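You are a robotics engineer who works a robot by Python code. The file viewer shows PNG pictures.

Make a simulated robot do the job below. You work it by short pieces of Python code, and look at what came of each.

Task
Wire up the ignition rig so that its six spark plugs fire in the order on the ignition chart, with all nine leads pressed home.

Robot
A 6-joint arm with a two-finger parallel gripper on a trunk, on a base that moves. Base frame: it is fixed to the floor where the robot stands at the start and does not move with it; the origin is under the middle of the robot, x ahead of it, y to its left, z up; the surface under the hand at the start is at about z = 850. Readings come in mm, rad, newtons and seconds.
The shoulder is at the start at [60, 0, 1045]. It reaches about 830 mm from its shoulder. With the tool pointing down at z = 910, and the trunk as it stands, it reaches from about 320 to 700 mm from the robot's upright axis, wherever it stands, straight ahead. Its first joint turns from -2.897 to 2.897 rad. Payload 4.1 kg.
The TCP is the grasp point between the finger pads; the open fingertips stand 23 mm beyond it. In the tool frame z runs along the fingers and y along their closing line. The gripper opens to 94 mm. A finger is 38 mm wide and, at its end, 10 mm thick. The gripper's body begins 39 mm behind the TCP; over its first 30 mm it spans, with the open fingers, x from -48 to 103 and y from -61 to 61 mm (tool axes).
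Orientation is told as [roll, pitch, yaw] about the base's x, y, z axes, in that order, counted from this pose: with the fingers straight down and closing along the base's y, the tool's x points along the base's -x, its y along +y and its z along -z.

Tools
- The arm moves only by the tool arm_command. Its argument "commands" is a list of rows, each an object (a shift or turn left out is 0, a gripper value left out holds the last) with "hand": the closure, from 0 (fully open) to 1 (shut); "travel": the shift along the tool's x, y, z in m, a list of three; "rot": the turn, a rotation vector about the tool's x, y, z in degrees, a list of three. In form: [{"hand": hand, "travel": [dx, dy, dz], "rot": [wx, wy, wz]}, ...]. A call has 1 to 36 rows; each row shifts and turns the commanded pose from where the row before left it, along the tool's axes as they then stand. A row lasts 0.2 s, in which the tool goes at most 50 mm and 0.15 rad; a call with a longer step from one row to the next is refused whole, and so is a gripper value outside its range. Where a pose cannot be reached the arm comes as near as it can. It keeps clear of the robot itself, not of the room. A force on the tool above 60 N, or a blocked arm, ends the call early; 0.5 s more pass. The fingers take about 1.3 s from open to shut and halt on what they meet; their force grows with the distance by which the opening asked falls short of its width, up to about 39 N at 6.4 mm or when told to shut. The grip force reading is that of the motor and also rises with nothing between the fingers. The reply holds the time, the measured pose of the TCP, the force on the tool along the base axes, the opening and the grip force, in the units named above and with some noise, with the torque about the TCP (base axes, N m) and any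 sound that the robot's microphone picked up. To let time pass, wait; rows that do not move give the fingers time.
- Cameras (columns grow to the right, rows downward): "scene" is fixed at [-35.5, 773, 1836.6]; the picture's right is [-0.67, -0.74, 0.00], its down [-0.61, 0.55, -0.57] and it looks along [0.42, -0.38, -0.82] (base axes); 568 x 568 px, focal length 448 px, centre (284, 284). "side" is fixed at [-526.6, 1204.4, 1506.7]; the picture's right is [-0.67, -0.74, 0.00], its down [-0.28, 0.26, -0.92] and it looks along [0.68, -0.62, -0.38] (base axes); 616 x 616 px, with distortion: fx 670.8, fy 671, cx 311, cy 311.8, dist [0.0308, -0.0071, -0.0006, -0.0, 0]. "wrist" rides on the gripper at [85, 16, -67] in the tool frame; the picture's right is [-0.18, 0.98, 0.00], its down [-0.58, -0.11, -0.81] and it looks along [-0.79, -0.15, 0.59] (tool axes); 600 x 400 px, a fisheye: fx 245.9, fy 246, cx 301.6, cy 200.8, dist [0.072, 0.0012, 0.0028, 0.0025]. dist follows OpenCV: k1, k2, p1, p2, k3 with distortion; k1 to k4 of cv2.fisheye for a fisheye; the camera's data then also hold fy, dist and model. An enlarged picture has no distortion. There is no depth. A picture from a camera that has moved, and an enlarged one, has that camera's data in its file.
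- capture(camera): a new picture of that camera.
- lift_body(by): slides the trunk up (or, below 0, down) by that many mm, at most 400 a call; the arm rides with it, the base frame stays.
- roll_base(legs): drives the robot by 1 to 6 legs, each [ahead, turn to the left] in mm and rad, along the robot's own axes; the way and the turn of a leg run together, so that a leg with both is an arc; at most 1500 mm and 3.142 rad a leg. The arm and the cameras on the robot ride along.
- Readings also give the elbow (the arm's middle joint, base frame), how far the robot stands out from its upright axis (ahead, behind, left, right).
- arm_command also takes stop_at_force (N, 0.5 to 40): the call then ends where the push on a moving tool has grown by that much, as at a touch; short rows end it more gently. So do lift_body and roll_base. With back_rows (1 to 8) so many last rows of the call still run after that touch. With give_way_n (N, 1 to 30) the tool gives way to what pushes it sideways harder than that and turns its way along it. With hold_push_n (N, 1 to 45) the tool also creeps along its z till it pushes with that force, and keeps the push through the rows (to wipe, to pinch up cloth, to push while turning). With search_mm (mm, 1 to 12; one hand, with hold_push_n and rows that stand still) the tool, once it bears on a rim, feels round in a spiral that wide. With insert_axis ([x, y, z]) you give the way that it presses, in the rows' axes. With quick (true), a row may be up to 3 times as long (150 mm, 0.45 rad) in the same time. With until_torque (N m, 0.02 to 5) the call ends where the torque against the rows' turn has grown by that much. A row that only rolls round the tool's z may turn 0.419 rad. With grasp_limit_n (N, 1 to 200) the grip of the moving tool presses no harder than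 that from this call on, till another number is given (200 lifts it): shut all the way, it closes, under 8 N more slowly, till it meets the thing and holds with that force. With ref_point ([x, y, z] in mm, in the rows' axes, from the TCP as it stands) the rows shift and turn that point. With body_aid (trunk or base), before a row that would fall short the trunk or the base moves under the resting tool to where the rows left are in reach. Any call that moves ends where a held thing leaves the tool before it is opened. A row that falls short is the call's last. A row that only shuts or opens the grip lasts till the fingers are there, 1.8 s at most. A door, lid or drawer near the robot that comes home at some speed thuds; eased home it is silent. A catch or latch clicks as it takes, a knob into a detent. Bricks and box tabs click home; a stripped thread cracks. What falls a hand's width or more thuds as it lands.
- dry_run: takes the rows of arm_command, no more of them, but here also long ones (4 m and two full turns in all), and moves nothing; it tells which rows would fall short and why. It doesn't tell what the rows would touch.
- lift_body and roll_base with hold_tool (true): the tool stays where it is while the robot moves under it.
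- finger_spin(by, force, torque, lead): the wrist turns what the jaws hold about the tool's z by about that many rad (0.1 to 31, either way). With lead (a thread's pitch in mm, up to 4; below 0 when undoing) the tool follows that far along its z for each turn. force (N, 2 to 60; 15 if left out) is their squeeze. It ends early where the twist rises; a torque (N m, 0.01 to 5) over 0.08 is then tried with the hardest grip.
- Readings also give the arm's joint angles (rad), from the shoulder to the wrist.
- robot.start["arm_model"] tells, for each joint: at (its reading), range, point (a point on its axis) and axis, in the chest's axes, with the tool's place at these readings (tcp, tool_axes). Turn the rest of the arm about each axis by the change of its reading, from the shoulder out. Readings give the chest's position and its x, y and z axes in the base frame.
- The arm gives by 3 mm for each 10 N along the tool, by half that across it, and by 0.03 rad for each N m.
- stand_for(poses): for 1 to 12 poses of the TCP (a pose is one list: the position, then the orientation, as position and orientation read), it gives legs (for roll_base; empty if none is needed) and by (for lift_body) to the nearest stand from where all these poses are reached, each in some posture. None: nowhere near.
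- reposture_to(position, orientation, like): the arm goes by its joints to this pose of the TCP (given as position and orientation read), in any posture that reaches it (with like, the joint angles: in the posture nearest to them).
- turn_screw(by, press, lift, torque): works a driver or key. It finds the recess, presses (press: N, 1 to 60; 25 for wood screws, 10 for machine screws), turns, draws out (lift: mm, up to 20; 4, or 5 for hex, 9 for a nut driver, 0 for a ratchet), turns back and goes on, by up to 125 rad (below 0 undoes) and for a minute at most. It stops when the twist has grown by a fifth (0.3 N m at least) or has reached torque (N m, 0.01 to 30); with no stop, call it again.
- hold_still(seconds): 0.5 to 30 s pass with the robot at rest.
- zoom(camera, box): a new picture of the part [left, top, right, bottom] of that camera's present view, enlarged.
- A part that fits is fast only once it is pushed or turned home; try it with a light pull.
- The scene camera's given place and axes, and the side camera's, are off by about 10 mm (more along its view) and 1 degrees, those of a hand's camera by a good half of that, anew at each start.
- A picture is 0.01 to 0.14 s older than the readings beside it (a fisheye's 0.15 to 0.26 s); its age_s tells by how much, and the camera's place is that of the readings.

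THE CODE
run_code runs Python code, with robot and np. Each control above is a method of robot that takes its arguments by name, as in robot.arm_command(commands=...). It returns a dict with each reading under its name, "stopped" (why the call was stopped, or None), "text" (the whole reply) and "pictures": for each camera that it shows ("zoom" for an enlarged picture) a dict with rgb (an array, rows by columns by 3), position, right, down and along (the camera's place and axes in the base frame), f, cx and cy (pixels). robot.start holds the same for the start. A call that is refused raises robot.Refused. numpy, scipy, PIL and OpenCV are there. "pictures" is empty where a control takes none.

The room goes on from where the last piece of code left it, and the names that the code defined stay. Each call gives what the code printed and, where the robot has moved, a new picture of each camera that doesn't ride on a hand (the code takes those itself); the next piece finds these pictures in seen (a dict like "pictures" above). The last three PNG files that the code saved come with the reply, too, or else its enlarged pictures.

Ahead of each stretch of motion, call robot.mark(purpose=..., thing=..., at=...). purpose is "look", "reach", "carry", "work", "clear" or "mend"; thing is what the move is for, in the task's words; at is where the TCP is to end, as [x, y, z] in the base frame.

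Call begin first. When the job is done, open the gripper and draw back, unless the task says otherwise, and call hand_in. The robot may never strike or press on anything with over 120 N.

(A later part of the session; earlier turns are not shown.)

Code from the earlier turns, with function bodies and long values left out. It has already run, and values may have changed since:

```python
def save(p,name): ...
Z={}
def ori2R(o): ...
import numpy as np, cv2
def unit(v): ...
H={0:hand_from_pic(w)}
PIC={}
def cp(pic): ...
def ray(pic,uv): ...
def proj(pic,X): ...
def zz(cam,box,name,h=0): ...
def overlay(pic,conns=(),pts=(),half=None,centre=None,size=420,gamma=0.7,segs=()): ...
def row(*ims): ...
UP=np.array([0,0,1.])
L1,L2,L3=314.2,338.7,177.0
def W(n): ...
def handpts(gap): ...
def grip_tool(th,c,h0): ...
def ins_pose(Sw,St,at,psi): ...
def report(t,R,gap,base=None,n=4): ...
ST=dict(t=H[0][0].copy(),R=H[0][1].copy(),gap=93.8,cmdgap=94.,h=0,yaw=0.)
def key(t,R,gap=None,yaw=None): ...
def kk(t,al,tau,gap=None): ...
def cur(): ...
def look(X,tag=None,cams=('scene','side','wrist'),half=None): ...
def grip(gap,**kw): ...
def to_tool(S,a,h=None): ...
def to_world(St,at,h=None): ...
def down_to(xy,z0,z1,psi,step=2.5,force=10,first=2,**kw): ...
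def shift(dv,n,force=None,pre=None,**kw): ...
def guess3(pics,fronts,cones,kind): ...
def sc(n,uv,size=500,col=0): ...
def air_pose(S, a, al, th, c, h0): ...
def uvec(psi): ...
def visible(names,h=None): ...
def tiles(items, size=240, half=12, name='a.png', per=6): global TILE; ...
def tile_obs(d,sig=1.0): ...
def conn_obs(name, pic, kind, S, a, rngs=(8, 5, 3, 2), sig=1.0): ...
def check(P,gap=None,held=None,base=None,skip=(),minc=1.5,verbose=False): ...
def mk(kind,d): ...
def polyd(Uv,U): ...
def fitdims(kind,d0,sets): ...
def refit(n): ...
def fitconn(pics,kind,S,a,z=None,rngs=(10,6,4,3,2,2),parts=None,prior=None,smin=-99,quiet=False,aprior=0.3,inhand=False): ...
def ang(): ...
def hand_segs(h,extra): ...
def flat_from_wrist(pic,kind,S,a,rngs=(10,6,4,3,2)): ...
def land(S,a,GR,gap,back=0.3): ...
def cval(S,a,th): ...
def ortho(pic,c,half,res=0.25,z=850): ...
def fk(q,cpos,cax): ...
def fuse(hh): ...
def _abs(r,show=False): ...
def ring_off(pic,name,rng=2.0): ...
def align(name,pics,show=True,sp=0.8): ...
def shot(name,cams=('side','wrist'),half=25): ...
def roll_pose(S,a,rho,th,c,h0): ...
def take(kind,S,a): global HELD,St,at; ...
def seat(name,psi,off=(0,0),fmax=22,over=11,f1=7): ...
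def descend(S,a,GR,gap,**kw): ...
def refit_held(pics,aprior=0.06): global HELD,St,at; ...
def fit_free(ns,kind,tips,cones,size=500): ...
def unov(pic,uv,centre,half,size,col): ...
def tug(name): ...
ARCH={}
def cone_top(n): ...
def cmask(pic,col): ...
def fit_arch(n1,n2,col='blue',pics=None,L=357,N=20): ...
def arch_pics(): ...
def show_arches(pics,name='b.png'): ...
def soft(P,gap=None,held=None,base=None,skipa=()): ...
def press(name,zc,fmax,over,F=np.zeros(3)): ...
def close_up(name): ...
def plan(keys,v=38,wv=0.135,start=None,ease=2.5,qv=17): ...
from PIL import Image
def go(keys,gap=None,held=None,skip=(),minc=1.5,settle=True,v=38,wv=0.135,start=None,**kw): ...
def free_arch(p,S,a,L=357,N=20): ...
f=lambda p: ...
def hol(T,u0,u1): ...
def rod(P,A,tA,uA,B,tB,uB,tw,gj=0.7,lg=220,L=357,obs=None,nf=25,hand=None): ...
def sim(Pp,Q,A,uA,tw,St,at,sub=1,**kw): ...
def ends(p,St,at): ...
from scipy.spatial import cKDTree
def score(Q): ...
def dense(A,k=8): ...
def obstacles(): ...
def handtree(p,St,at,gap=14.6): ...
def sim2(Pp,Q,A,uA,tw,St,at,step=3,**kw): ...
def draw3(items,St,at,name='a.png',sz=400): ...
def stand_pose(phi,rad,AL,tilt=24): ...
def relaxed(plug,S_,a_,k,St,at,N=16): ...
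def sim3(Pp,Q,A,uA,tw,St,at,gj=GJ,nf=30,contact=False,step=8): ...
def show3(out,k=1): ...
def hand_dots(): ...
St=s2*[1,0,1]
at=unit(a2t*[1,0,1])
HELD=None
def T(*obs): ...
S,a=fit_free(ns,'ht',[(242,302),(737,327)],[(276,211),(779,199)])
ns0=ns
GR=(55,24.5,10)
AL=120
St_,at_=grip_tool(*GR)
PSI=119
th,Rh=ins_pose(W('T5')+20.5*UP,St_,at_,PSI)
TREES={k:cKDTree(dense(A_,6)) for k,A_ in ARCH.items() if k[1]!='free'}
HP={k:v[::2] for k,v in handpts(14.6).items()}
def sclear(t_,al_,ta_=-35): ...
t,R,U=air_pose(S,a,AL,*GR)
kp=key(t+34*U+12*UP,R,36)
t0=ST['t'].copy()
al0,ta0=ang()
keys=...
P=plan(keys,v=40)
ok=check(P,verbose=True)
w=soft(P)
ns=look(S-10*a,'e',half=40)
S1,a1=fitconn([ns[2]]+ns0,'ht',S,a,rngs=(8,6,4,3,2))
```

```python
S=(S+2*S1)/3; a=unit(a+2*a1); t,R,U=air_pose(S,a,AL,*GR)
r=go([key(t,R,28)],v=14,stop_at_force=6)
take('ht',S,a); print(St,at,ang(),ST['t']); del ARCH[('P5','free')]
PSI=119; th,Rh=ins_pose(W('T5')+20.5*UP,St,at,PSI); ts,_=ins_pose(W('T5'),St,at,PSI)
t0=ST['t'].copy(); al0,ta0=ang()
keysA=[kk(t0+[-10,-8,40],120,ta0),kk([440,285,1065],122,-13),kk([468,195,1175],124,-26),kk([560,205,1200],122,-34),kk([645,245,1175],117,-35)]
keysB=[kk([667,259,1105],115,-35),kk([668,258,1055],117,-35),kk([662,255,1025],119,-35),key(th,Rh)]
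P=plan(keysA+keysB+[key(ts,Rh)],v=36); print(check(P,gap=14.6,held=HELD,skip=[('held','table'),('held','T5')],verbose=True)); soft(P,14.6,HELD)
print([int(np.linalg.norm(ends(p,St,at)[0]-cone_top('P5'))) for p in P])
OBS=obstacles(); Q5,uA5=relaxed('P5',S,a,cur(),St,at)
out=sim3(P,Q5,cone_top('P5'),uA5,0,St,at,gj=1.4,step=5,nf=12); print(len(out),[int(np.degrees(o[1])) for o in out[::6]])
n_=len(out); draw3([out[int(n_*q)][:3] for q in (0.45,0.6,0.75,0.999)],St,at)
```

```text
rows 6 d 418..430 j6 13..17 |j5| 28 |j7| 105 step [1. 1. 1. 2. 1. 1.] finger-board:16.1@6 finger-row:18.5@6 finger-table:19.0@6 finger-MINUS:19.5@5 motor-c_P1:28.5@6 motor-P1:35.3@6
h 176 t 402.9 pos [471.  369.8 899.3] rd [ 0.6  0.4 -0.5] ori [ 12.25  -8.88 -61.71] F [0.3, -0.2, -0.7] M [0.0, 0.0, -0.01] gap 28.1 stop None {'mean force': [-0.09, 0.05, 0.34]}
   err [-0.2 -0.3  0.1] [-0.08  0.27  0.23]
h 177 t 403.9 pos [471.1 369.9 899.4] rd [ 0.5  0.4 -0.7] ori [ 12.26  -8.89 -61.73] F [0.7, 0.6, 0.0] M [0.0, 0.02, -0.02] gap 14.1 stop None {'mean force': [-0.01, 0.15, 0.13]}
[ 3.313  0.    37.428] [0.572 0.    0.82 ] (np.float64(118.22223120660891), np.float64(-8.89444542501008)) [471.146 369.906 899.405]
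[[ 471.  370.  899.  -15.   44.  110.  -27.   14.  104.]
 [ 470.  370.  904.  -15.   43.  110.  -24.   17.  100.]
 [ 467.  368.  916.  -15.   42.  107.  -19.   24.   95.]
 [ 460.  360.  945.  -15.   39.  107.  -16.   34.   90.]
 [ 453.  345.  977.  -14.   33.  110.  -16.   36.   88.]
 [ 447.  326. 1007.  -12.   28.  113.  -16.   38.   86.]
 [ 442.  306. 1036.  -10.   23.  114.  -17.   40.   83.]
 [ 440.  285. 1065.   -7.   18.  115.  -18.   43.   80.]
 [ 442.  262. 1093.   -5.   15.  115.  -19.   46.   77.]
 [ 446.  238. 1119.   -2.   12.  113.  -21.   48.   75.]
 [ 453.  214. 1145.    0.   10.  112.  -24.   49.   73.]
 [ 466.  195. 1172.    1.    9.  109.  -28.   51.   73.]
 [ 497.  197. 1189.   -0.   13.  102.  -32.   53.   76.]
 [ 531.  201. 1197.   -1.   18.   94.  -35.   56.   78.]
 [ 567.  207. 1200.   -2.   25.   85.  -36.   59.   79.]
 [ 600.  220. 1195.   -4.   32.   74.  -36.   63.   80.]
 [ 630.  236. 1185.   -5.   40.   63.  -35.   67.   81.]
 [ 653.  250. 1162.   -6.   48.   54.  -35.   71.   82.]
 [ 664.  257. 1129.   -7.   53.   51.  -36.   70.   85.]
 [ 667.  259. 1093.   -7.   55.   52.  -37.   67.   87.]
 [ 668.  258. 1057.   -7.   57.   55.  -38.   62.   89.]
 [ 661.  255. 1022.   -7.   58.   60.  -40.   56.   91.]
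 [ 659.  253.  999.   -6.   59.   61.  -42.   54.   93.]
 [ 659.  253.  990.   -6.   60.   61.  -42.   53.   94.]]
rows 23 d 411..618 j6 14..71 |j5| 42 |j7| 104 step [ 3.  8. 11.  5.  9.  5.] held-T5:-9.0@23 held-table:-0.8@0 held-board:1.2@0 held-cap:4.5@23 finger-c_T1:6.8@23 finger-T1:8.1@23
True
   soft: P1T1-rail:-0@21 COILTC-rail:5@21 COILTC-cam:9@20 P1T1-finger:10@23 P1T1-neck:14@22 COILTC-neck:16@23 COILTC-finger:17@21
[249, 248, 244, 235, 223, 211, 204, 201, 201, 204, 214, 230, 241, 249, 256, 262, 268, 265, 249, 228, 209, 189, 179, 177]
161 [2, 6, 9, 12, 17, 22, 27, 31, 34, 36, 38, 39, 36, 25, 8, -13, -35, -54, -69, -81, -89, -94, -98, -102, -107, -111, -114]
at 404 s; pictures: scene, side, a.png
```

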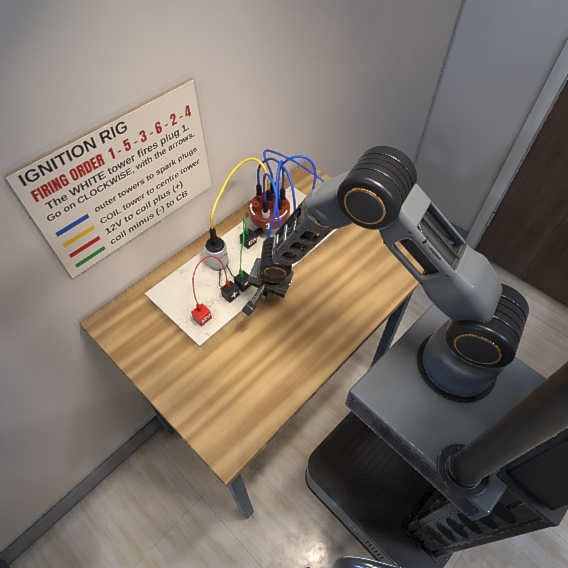

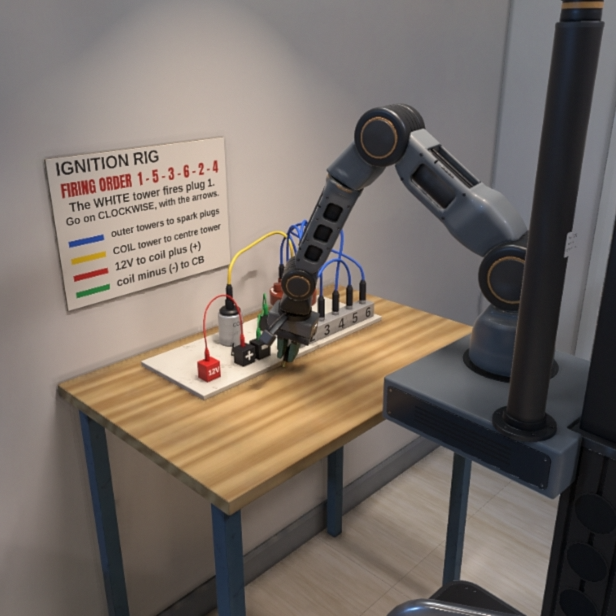

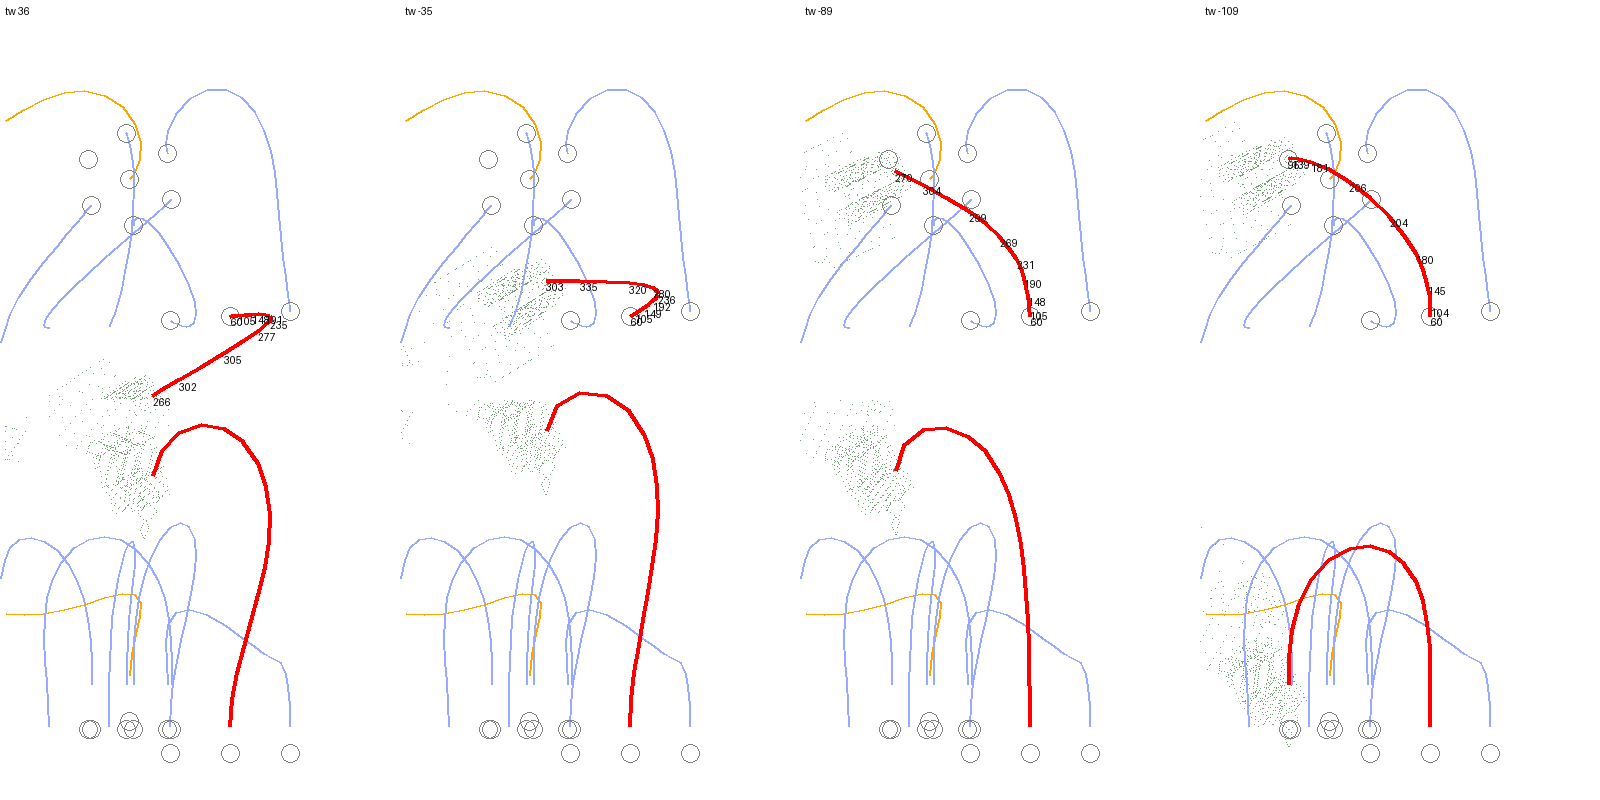

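```python
keysA=[kk(t0+[-10,-8,40],120,ta0),kk([440,285,1065],122,-13),kk([470,205,1168],124,-26),kk([560,210,1188],122,-34),kk([648,246,1160],117,-35)]
P=plan(keysA,v=34); check(P,gap=14.6,held=HELD,skip=[('held','table')]); w=soft(P,14.6,HELD); assert min(v[0] for v in w.values())>4
robot.mark(purpose='carry',thing='free end of the lead from plug 5 to its tower',at=[float(x) for x in th])
r=go(keysA,gap=14.6,held=HELD,skip=[('held','table'),('held','board')],v=34)
h=ST['h']; zz('scene',[170,80,370,280],'sb%d'%h,h); zz('side',[185,140,405,360],'db%d'%h,h)
save(row(*[overlay(n,[],size=600) for n in ['sb%d'%h,'db%d'%h]]),'b.png')
ns=look(to_world(St,at)[0],'f',half=40); Sg,ag=fitconn(ns,'ht',*to_world(St,at),rngs=(5,4,3,2),inhand=True,aprior=0.06)
save(row(*[overlay(n,[('ht',Sg,ag)],size=400) for n in ns]),'a.png')
```

```text
rows 18 d 411..605 j6 14..69 |j5| 36 |j7| 104 step [ 2.  7. 10.  5.  9.  5.] held-table:-0.8@0 held-board:1.2@0 finger-board:16.2@0 finger-row:18.3@0 finger-table:20.6@0 held-row:22.6@0
   soft: P3T3-held:13@16 P2T2-held:13@15 P1T1-rail:22@6 P4T4-held:22@15 P1T1-motor:25@4 P2T2-finger:29@16 P3T3-finger:36@16
rows 18 d 411..605 j6 14..69 |j5| 36 |j7| 104 step [ 2.  7. 10.  5.  9.  5.] held-table:-0.8@0 held-board:1.2@0 finger-board:16.2@0 finger-row:18.3@0 finger-table:20.6@0 held-row:22.6@0
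h 178 t 408.1 pos [ 644.9  245.4 1160.9] rd [ 0.6 -0.   0.3] ori [  0.1  -34.94 -63.08] F [-1.2, 0.0, -0.4] M [0.05, -0.02, 0.05] gap 14.1 stop None {'mean force': [0.12, 0.04, -0.75]}
   err [-3.1 -0.6  0.9] [ 0.09 -0.05 -0.02]
ht S [ 652.4  231.5 1129.9] a [ 0.038 -0.031 -0.999] az 320.2 n [44, 194] med 0.16 ('tool', array([ 4.82 ,  0.263, 34.513]), array([0.535, 0.018, 0.845]))
at 408 s; pictures: scene, side, b.png, a.png
```

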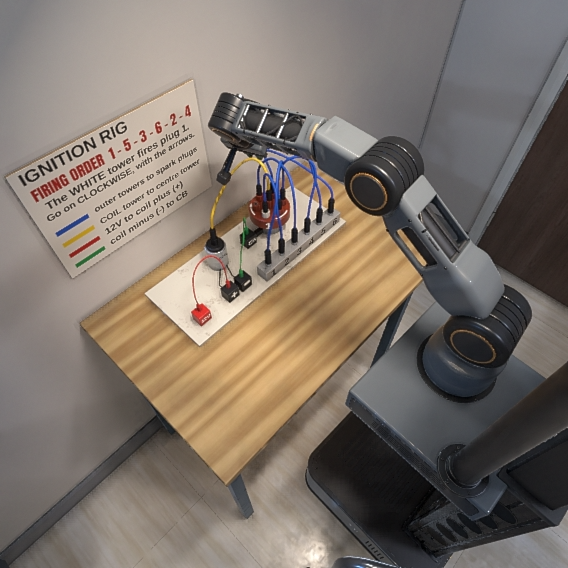

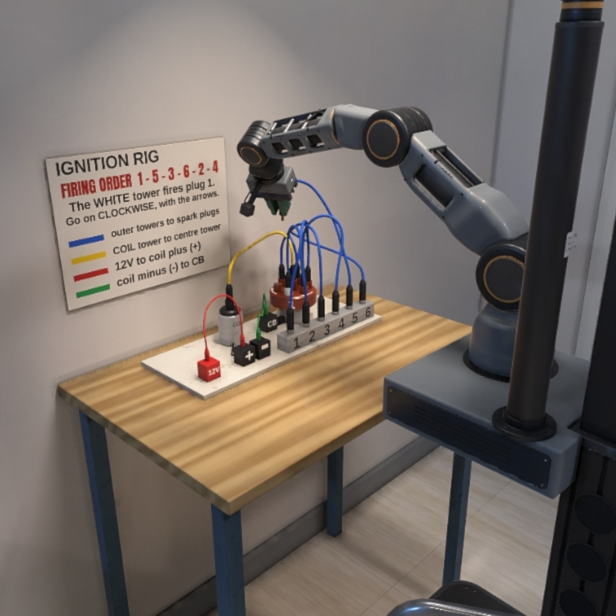

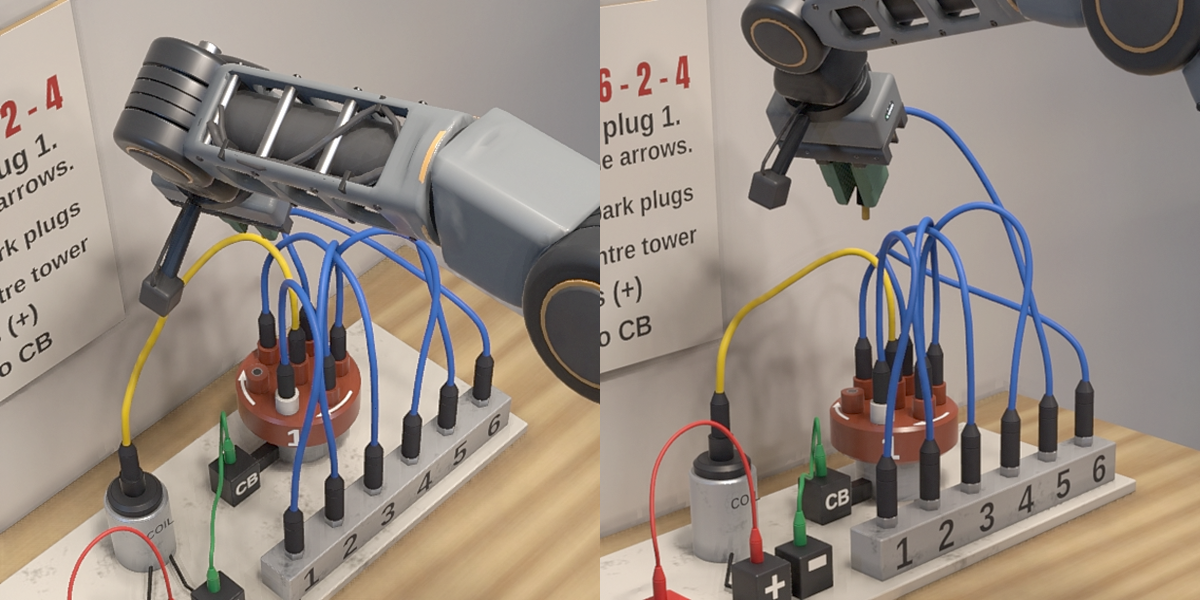

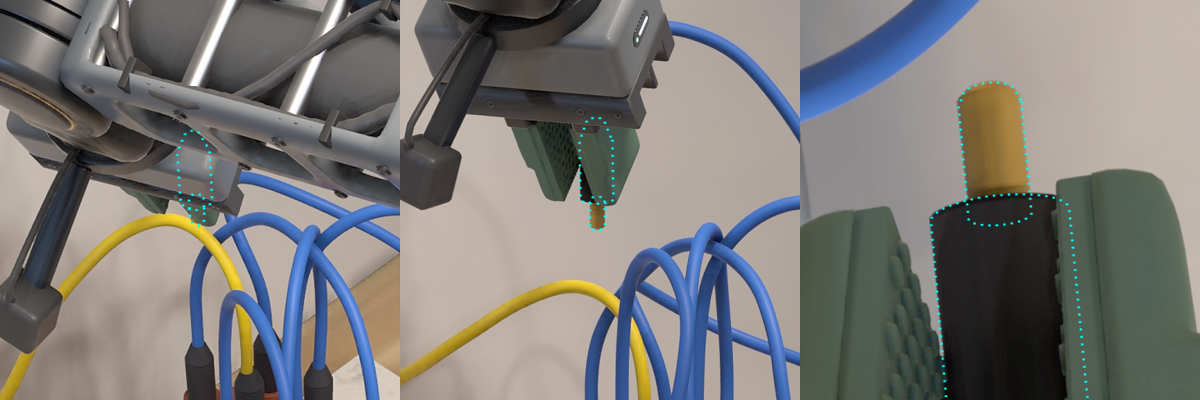

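```python
def wfit(pic,St0,at0,ap=0.2):
    hh=PIC[pic][1]; t_,R_=H[hh]; S0=t_+R_@St0; a0=R_@at0
    S_,a_=fitconn([pic],'ht',S0,a0,rngs=(5,4,3,2,2),aprior=ap,quiet=True); return [v.round(3) for v in to_tool(S_,a_,hh)]
for pic,s0,a0 in [('wr112f',[2.63,0,36.99],[0.58,0,0.815]),('wr136f',[4.75,0,37.17],[0.57,0,0.821]),('wr155f',[2.57,0,38.45],[0.629,0,0.777]),('wr178f',St,at),('wr178f',[4.8,0,34.5],[0.535,0,0.845])]:
    print(pic,np.round(s0,2),np.round(a0,3),wfit(pic,np.array(s0),unit(np.array(a0))))
ims=[]
for hh in (112,136,155,178):
    rgb=Z['w%d'%hh]['rgb']; ims.append(Image.fromarray(rgb[110:250,260:350]).resize((405,630),Image.BICUBIC))
save(row(*ims) if not isinstance(ims[0],Image.Image) else np.hstack([np.array(i) for i in ims]),'a.png')
```

```text
wr112f [ 2.63  0.   36.99] [0.58  0.    0.815] [array([ 4.36 ,  0.055, 34.765]), array([0.532, 0.   , 0.847])]
wr136f [ 4.75  0.   37.17] [0.57  0.    0.821] [array([ 6.872,  0.545, 34.472]), array([ 0.484, -0.001,  0.875])]
wr155f [ 2.57  0.   38.45] [0.629 0.    0.777] [array([ 4.622,  0.462, 35.741]), array([0.612, 0.018, 0.791])]
wr178f [ 3.31  0.   37.43] [0.572 0.    0.82 ] [array([ 5.103,  0.327, 34.189]), array([0.531, 0.016, 0.847])]
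wr178f [ 4.8  0.  34.5] [0.535 0.    0.845] [array([ 5.138,  0.335, 34.145]), array([0.53 , 0.015, 0.848])]
at 408 s; pictures: a.png
```

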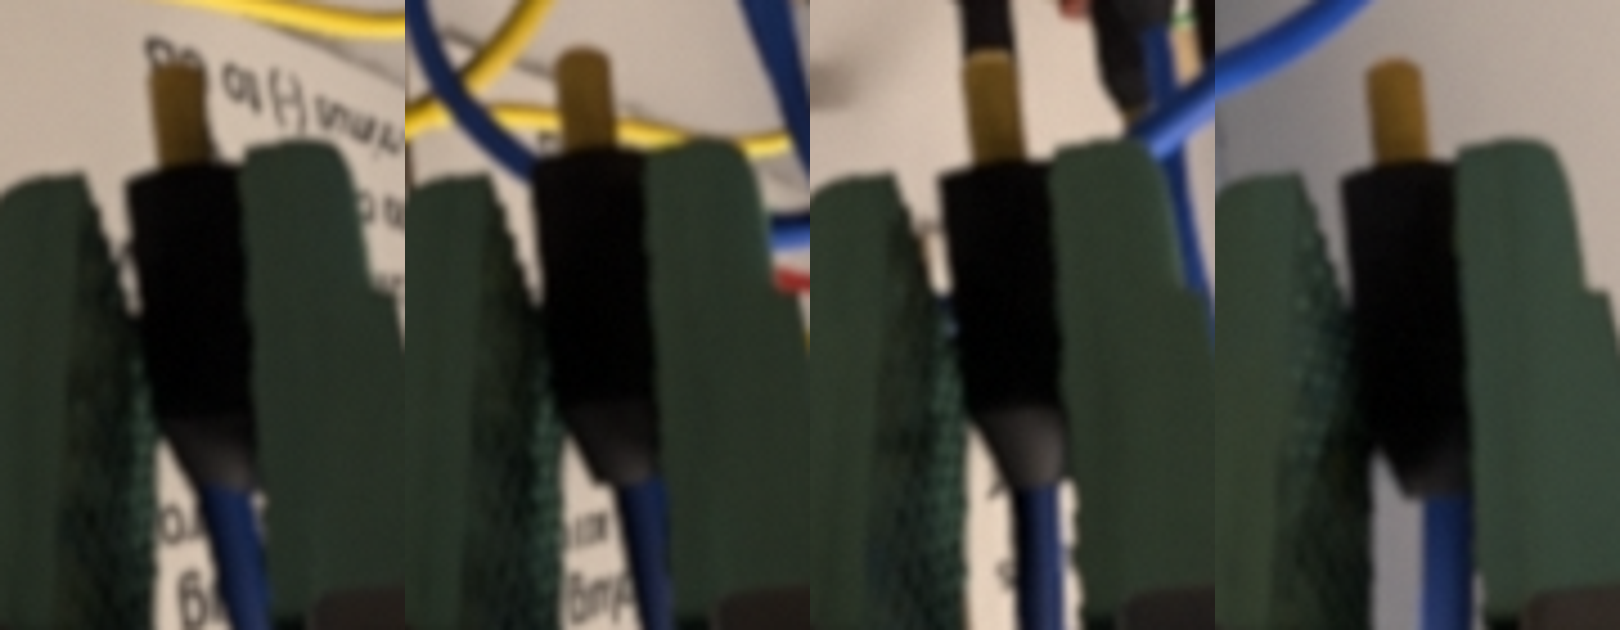

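```python
St=np.array([3.15,0,36.8]); at=unit(np.array([0.577,0,0.817])); HELD=('ht',St,at)
th,Rh=ins_pose(W('T5')+20.5*UP,St,at,PSI)
keysB=[kk([666,258,1110],115,-35),kk([668,258,1058],117,-35),kk([662,255,1027],119,-35),key(th,Rh)]
P=plan(keysB,v=16); check(P,gap=14.6,held=HELD); soft(P,14.6,HELD)
r=go(keysB,gap=14.6,held=HELD,v=16,stop_at_force=6)
h=ST['h']; zz('scene',[180,110,350,280],'sb%d'%h,h); zz('side',[195,175,385,365],'db%d'%h,h)
save(row(*[overlay(n,[],size=600) for n in ['sb%d'%h,'db%d'%h]]),'b.png')
ns=look(W('T5')+10*UP); d=align('T5',ns[1:])
Image.fromarray(Z['w%d'%h]['rgb']).resize((900,600)).save('c.png')
```

```text
rows 12 d 595..617 j6 55..69 |j5| 42 |j7| 93 step [0. 3. 3. 1. 3. 1.] held-T5:6.0@12 finger-c_T1:9.8@12 finger-c_TC:10.7@12 cam-c_COIL:15.4@12 finger-c_T3:21.7@12 held-c_T3:23.0@10
   soft: P1T1-rail:-1@12 COILTC-rail:4@9 COILTC-cam:9@8 P1T1-finger:10@12 P1T1-neck:11@11 COILTC-finger:15@12 P1T1-motor:21@12
rows 12 d 595..617 j6 55..69 |j5| 42 |j7| 93 step [0. 3. 3. 1. 3. 1.] held-T5:6.0@12 finger-c_T1:9.8@12 finger-c_TC:10.7@12 cam-c_COIL:15.4@12 finger-c_T3:21.7@12 held-c_T3:23.0@10
h 179 t 415.1 pos [ 660.8  253.2 1009.8] rd [ 1.9 -0.1  0.5] ori [  0.32 -35.18 -61.51] F [1.0, -0.3, -0.5] M [-0.03, 0.02, 0.0] gap 14.1 stop None {'mean force': [0.17, 0.11, -0.03]}
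   err [ 1.4 -0.3 -0.4] [ 0.17 -0.21 -0.32]
si179 hole mm [-2. -2.] tip mm [-0.62  0.05]
wr179 hole mm [0.05 0.85] tip mm [0.24 0.17]
hole_eff - W [-0.85  1.91  1.79]  move [-2.35  2.12 -4.84]
at 415 s; pictures: scene, side, b.png, a.png, c.png
```

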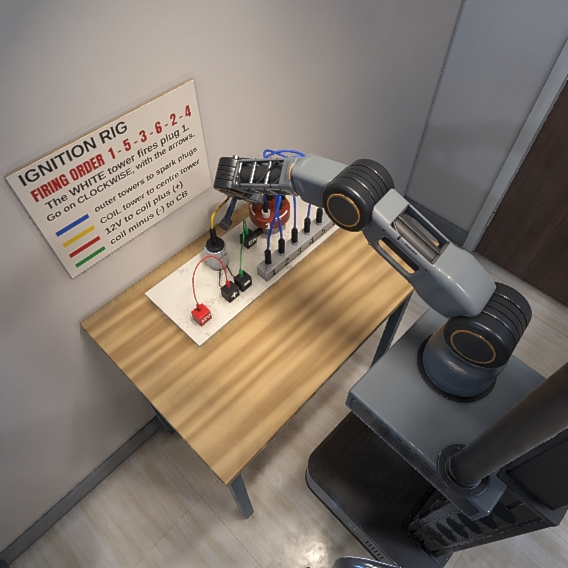

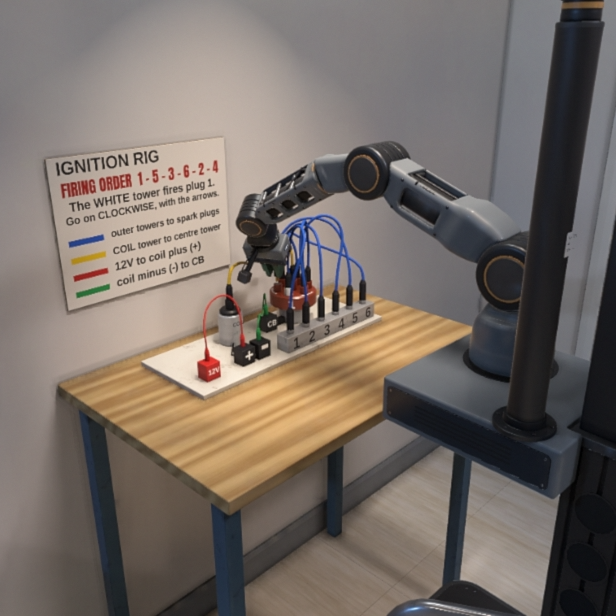

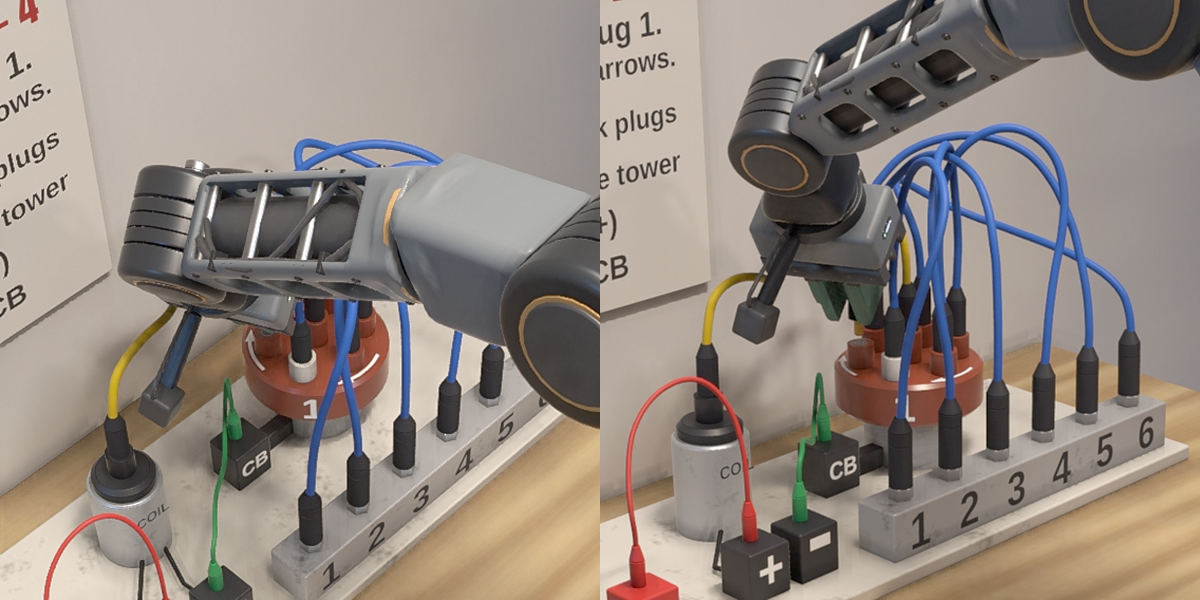

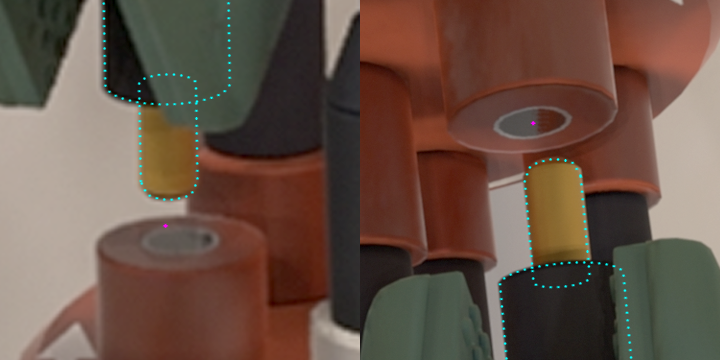

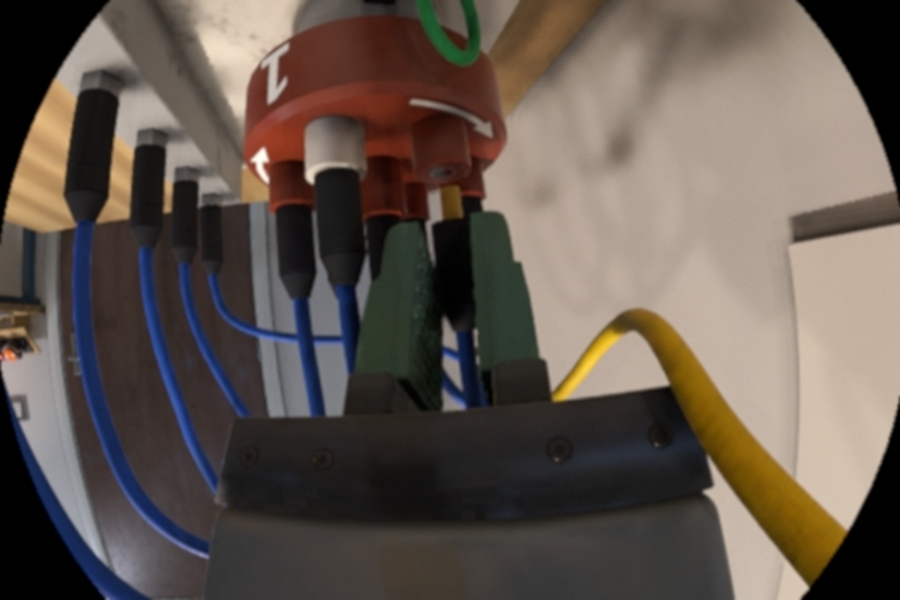

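```python
X=W('T5'); A_=[np.eye(3)/0.8]; b_=[np.zeros(3)]
for p,e_,sg in ((ns[1],(0.45,-0.15),0.25),(ns[2],(-0.19,0.68),0.15)):
    mmpx=((X-cp(p)[0])@cp(p)[1][:,2])/Z[p]['f']; J=np.array([proj(p,X+d_*0.1)-proj(p,X) for d_ in np.eye(3)]).T*10*mmpx
    A_.append(J/sg); b_.append(np.array(e_)/sg)
d=np.linalg.lstsq(np.vstack(A_),np.concatenate(b_),rcond=None)[0]; print(d)
ok=seat('T5',PSI,off=d,fmax=23.5,over=10,f1=9); print(ok); close_up('T5')
```

```text
[-0.105 -0.492  0.376]
h 180 t 417.2 pos [659.8 252.5 997.1] rd [ 1.   0.5 -0.1] ori [ -0.18 -35.51 -60.83] F [0.4, -1.1, 3.5] M [-0.08, -0.07, -0.03] gap 14.1 stop None {}
   err [ 0.5 -0.4  0.9] [-0.32 -0.01  0.07]
   S [668.9 236.1 965.3]
h 181 t 419.2 pos [659.4 252.5 989.4] rd [ 1.3  0.9 -0.7] ori [  0.1  -36.06 -60.88] F [-1.5, -1.3, 19.3] M [-0.22, 0.03, -0.04] gap 14.1 stop None {'heard': 'snap'}
   S [668.7 235.8 957.8] seat z target 957.8
True
at 419 s; pictures: scene, side, a.png
```

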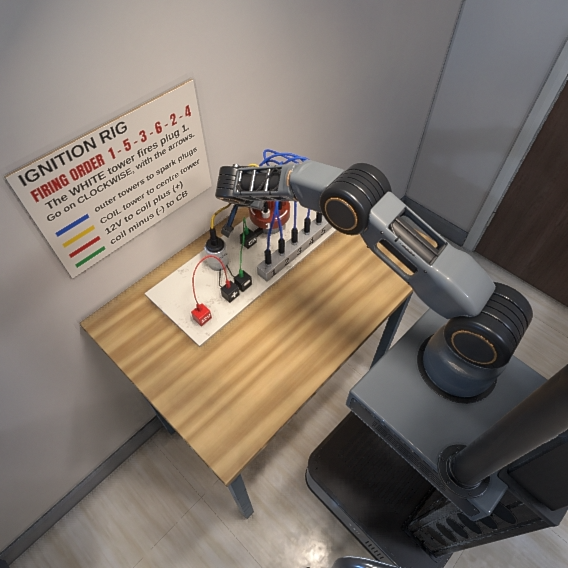

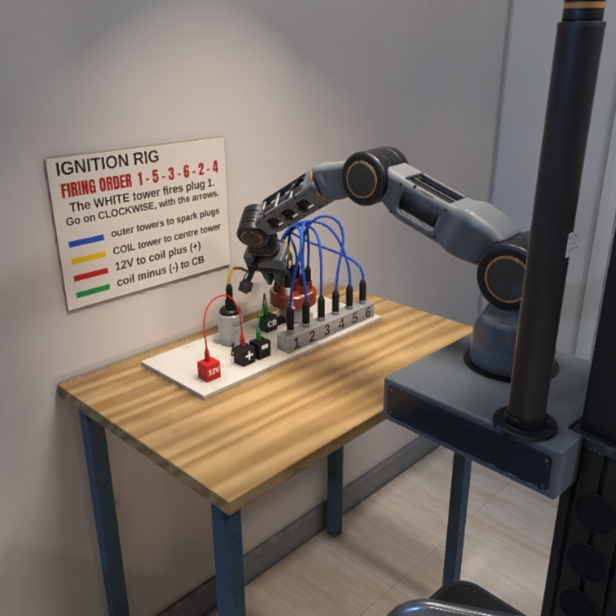

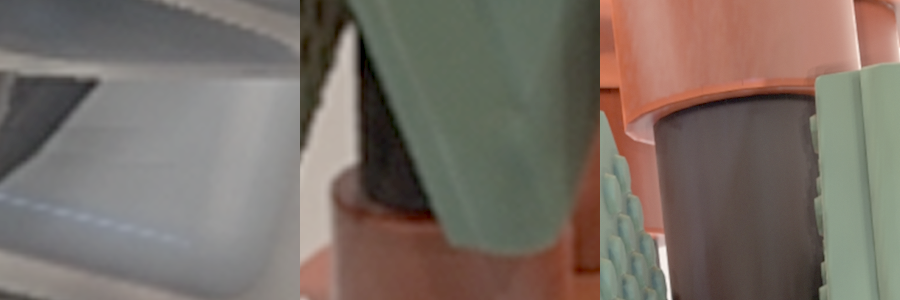

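```python
tug('T5'); HELD=None
robot.mark(purpose='clear',thing='lead in the tower for plug 5',at=[520.,330.,1220.])
grip(20.5); close_up('T5')
h=ST['h']; zz('scene',[180,110,350,280],'sb%d'%h,h); zz('side',[205,195,345,335],'db%d'%h,h)
save(row(*[overlay(n,[],size=600) for n in ['sb%d'%h,'db%d'%h]]),'b.png')
Image.fromarray(Z['w%d'%h]['rgb']).resize((900,600)).save('c.png')
```

```text
h 182 t 420.5 pos [659.5 252.9 989.2] rd [ 1.5  0.2 -0.3] ori [ -0.14 -35.49 -60.76] F [-1.1, -2.1, 2.2] M [-0.08, -0.09, -0.05] gap 14.1 stop None {'mean force': [0.43, -1.28, 1.97]}
h 183 t 421.4 pos [659.9 252.4 989.1] rd [ 1.3  0.6 -0.1] ori [ -0.26 -35.17 -60.64] F [-0.8, 0.2, -4.3] M [0.04, 0.01, -0.01] gap 14.1 stop None {'mean force': [-0.18, -0.02, -4.15]}
   rose -0.6
h 184 t 422.6 pos [660.1 252.6 989.7] rd [ 1.4  0.7 -0.4] ori [ -0.09 -35.2  -60.83] F [-0.5, 0.0, -0.3] M [0.04, 0.0, -0.03] gap 20.2 stop None {'mean force': [-0.83, 0.46, -0.52]}
at 423 s; pictures: scene, side, a.png, b.png, c.png
```

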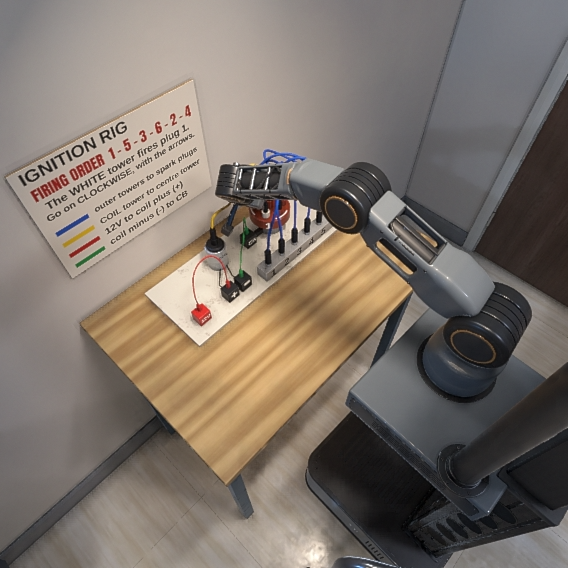

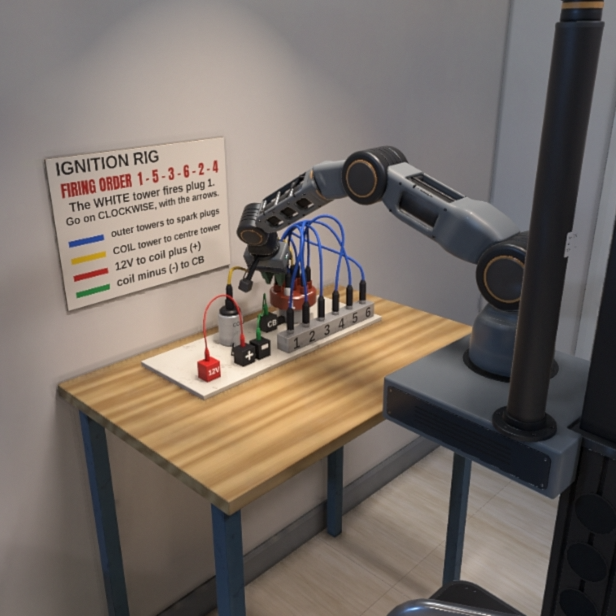

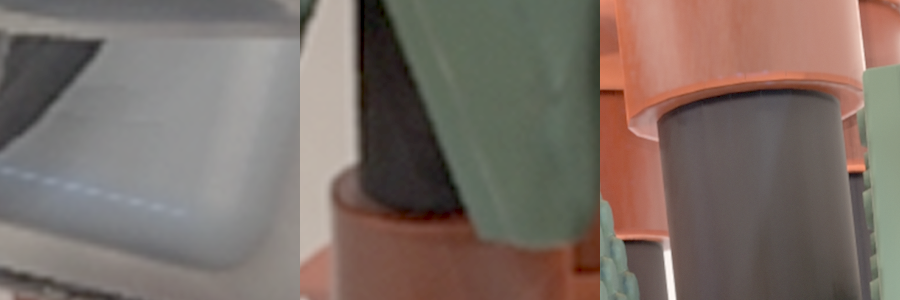

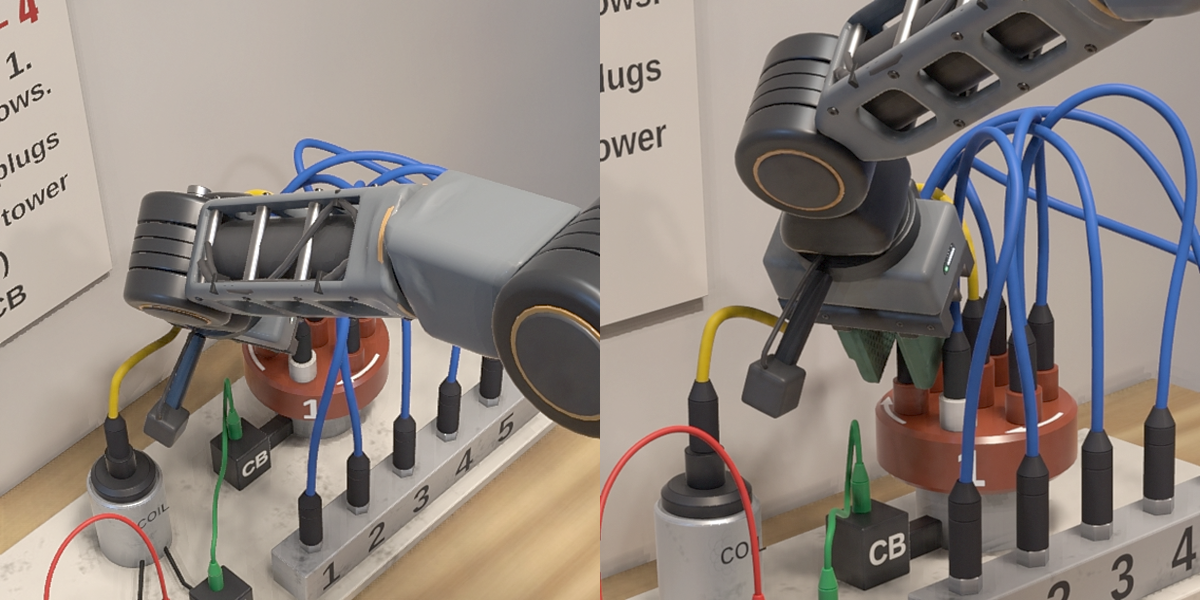

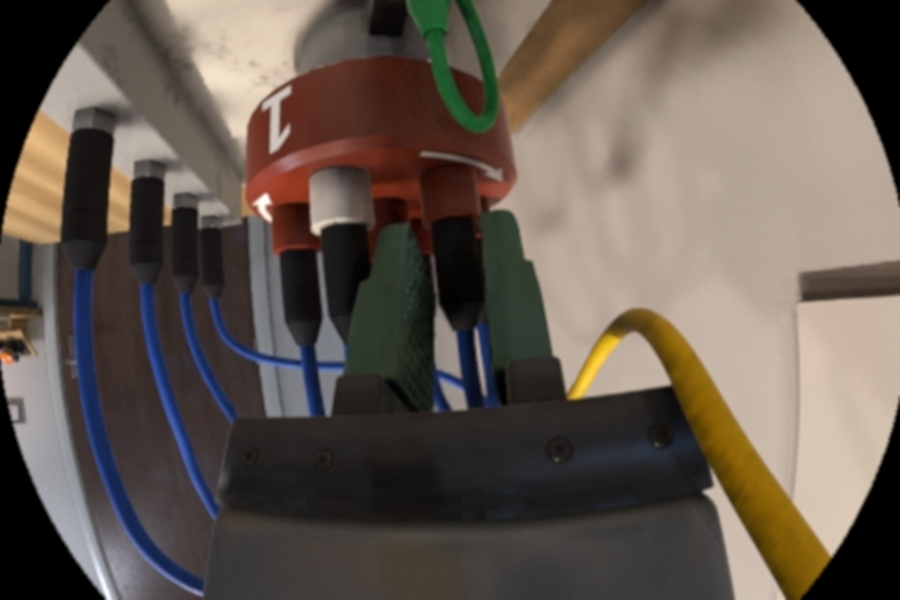

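```python
Q=out[-1][0]; u=np.linspace(0,len(Q)-1,21); ARCH[('P5','T5')]=np.c_[[np.interp(u,np.arange(len(Q)),Q[:,i]) for i in range(3)]].T
t0=ST['t'].copy(); al0,ta0=ang()
keys=[kk(t0+26*uvec(al0)+22*UP,al0,ta0,20.5),kk([660,283,1052],116,-35,21),kk([668,284,1100],113,-35,22),kk([660,290,1165],114,-33,35),kk([570,320,1215],130,-20,75),kk([440,310,1200],165,-2,94)]
P=plan(keys,v=24); print(check(P,verbose=True))
for i in range(0,16): print(i,P[i,:3].round(0),end=''); soft(P[i:i+1])
```

```text
[[ 660.  253.  990.   -6.   60.   61.  -42.   54.   94.]
 [ 657.  257.  992.   -7.   60.   62.  -42.   54.   94.]
 [ 650.  267. 1001.   -8.   58.   64.  -42.   54.   96.]
 [ 649.  278. 1020.   -9.   56.   63.  -41.   56.   95.]
 [ 657.  282. 1042.   -9.   57.   58.  -39.   61.   93.]
 [ 663.  283. 1064.   -9.   58.   53.  -38.   66.   91.]
 [ 667.  284. 1087.   -9.   58.   47.  -37.   70.   90.]
 [ 668.  284. 1110.   -9.   58.   45.  -36.   74.   88.]
 [ 666.  286. 1133.  -10.   56.   43.  -35.   76.   86.]
 [ 662.  288. 1156.  -10.   55.   41.  -34.   78.   84.]
 [ 653.  294. 1176.  -10.   52.   43.  -32.   79.   82.]
 [ 637.  302. 1191.  -10.   46.   50.  -29.   77.   80.]
 [ 618.  309. 1202.  -10.   41.   57.  -26.   75.   77.]
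 [ 597.  316. 1210.  -11.   36.   63.  -23.   73.   74.]
 [ 575.  320. 1215.  -11.   31.   70.  -20.   71.   69.]
 [ 552.  320. 1215.  -10.   26.   77.  -16.   69.   63.]
 [ 529.  320. 1214.   -9.   22.   82.  -12.   68.   56.]
 [ 505.  319. 1213.   -8.   18.   88.   -8.   67.   48.]
 [ 482.  317. 1210.   -8.   15.   92.   -5.   67.   39.]
 [ 460.  314. 1206.   -7.   12.   97.   -3.   68.   31.]
 [ 445.  311. 1202.   -6.   10.   99.   -1.   68.   26.]
 [ 440.  310. 1200.   -6.   10.  100.   -1.   68.   24.]]
rows 21 d 472..633 j6 54..79 |j5| 42 |j7| 96 step [1. 5. 7. 4. 5. 8.] finger-c_T5:2.3@1 finger-c_T1:3.5@1 finger-T1:4.9@0 finger-c_TC:7.9@0 finger-T5:9.2@0 cam-c_COIL:15.2@0
True
0 [660. 253. 990.]   soft: P1T1-rail:-0@0 COILTC-rail:6@0 P5T5-finger:7@0 P1T1-finger:7@0 P5T5-motor:9@0 COILTC-neck:15@0 P1T1-neck:18@0
1 [657. 257. 992.]   soft: P1T1-rail:4@0 COILTC-rail:6@0 P5T5-finger:7@0 P1T1-finger:7@0 P5T5-motor:14@0 COILTC-neck:16@0 P1T1-motor:19@0
2 [ 650.  267. 1001.]   soft: COILTC-rail:6@0 P1T1-finger:8@0 P5T5-finger:8@0 P1T1-rail:13@0 COILTC-neck:19@0 P1T1-motor:20@0 P1T1-neck:22@0
3 [ 649.  278. 1020.]   soft: COILTC-rail:2@0 P1T1-rail:9@0 P1T1-finger:13@0 P5T5-finger:16@0 COILTC-cam:20@0 P1T1-neck:24@0 P1T1-motor:27@0
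4 [ 657.  282. 1042.]   soft: COILTC-rail:2@0 P1T1-rail:8@0 COILTC-cam:11@0 COILTC-finger:15@0 P5T5-finger:16@0 P1T1-finger:22@0 P1T1-neck:35@0
5 [ 663.  283. 1064.]   soft: COILTC-finger:13@0 P1T1-rail:18@0 COILTC-cam:18@0 P5T5-finger:18@0 COILTC-rail:24@0 P1T1-finger:28@0 P1T1-neck:46@0
6 [ 667.  284. 1087.]   soft: COILTC-finger:15@0 P5T5-finger:24@0 P1T1-rail:30@0 P1T1-finger:34@0 COILTC-cam:34@0 P3T3-finger:46@0 COILTC-rail:47@0
7 [ 668.  284. 1110.]   soft: COILTC-finger:29@0 P5T5-finger:35@0 P1T1-finger:39@0 P1T1-rail:41@0 P3T3-finger:48@0 COILTC-cam:56@0 P2T2-rail:68@0
8 [ 666.  286. 1133.]   soft: P1T1-finger:41@0 COILTC-finger:48@0 P5T5-finger:50@0 P3T3-finger:54@0 P1T1-rail:54@0 P2T2-finger:67@0 P4T4-finger:76@0
9 [ 662.  288. 1156.]   soft: P1T1-finger:46@0 P3T3-finger:65@0 P5T5-finger:67@0 COILTC-finger:69@0 P2T2-finger:70@0 P1T1-rail:71@0 P4T4-finger:85@0
10 [ 653.  294. 1176.]   soft: P1T1-finger:50@0 P2T2-finger:72@0 P3T3-finger:77@0 P5T5-finger:86@0 COILTC-finger:88@0 P1T1-rail:89@0 P4T4-finger:95@0
11 [ 637.  302. 1191.]   soft: P1T1-finger:51@0 P2T2-finger:72@0 P3T3-finger:87@0 COILTC-finger:102@0 P4T4-finger:103@0 P1T1-rail:103@0 P5T5-finger:104@0
12 [ 618.  309. 1202.]   soft: P1T1-finger:55@0 P2T2-finger:77@0 P3T3-finger:97@0 P4T4-finger:112@0 COILTC-finger:114@0 P1T1-rail:115@0 P5T5-finger:122@0
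13 [ 597.  316. 1210.]   soft: P1T1-finger:63@0 P2T2-finger:84@0 P3T3-finger:106@0 P4T4-finger:121@0 COILTC-finger:127@0 P1T1-rail:127@0 P5T5-finger:138@0
14 [ 575.  320. 1215.]   soft: P1T1-finger:71@0 P2T2-finger:90@0 P3T3-finger:113@0 P4T4-finger:129@0 P1T1-rail:137@0 COILTC-finger:140@0 P1T1-motor:149@0
15 [ 552.  320. 1215.]   soft: P1T1-finger:79@0 P2T2-finger:93@0 P3T3-finger:116@0 P4T4-finger:133@0 P1T1-rail:144@0 P1T1-motor:149@0 COILTC-finger:152@0
at 423 s; pictures: none, as the robot has not moved
```

```python
robot.mark(purpose='clear',thing='finished ignition rig',at=[440.,310.,1200.])
r=go(keys[:3],v=20,stop_at_force=4,settle=False)
assert not r['stopped']
r=go(keys[3:],v=38)
h=ST['h']; zz('scene',[175,135,355,335],'sb%d'%h,h); zz('side',[180,200,395,400],'db%d'%h,h)
Image.fromarray(Z['sb%d'%h]['rgb']).resize((1000,int(1000*Z['sb%d'%h]['rgb'].shape[0]/Z['sb%d'%h]['rgb'].shape[1]))).save('a.png')
Image.fromarray(Z['db%d'%h]['rgb']).resize((1100,int(1100*Z['db%d'%h]['rgb'].shape[0]/Z['db%d'%h]['rgb'].shape[1]))).save('b.png')
Image.fromarray(Z['w%d'%h]['rgb']).resize((1200,800)).save('c.png')
```

```text
rows 9 d 588..627 j6 54..72 |j5| 42 |j7| 96 step [1. 2. 5. 2. 4. 1.] finger-c_T5:2.3@2 finger-c_T1:3.5@1 finger-T1:4.9@0 finger-c_TC:7.9@0 finger-T5:9.2@0 cam-c_COIL:15.2@0
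h 185 t 428.4 pos [ 666.6  285.1 1101.6] rd [1.1 0.6 1.1] ori [ -0.3  -35.11 -66.58] F [-0.3, -0.3, -0.4] M [0.01, -0.01, 0.0] gap 21.4 stop None {}
   err [-1.4  1.1  1.6] [-0.2   0.18  0.25]
rows 12 d 472..632 j6 67..79 |j5| 36 |j7| 89 step [ 1.  9. 11.  5.  3.  9.] rail-wall:59.6@0 finger-wall:74.6@2 neck-wall:82.1@0 finger-c_T1:86.2@0 finger-c_T5:86.2@0 motor-wall:87.1@0
h 186 t 431.3 pos [ 440.4  309.6 1200.7] rd [1.  0.4 0.5] ori [  0.04  -2.22 -15.35] F [0.4, 0.3, -0.6] M [0.02, 0.01, -0.01] gap 93.6 stop None {'mean force': [-0.2, -0.12, 0.24]}
   err [ 0.4 -0.4  0.7] [-0.02 -0.22 -0.35]
at 431 s; pictures: scene, side, a.png, b.png, c.png
```

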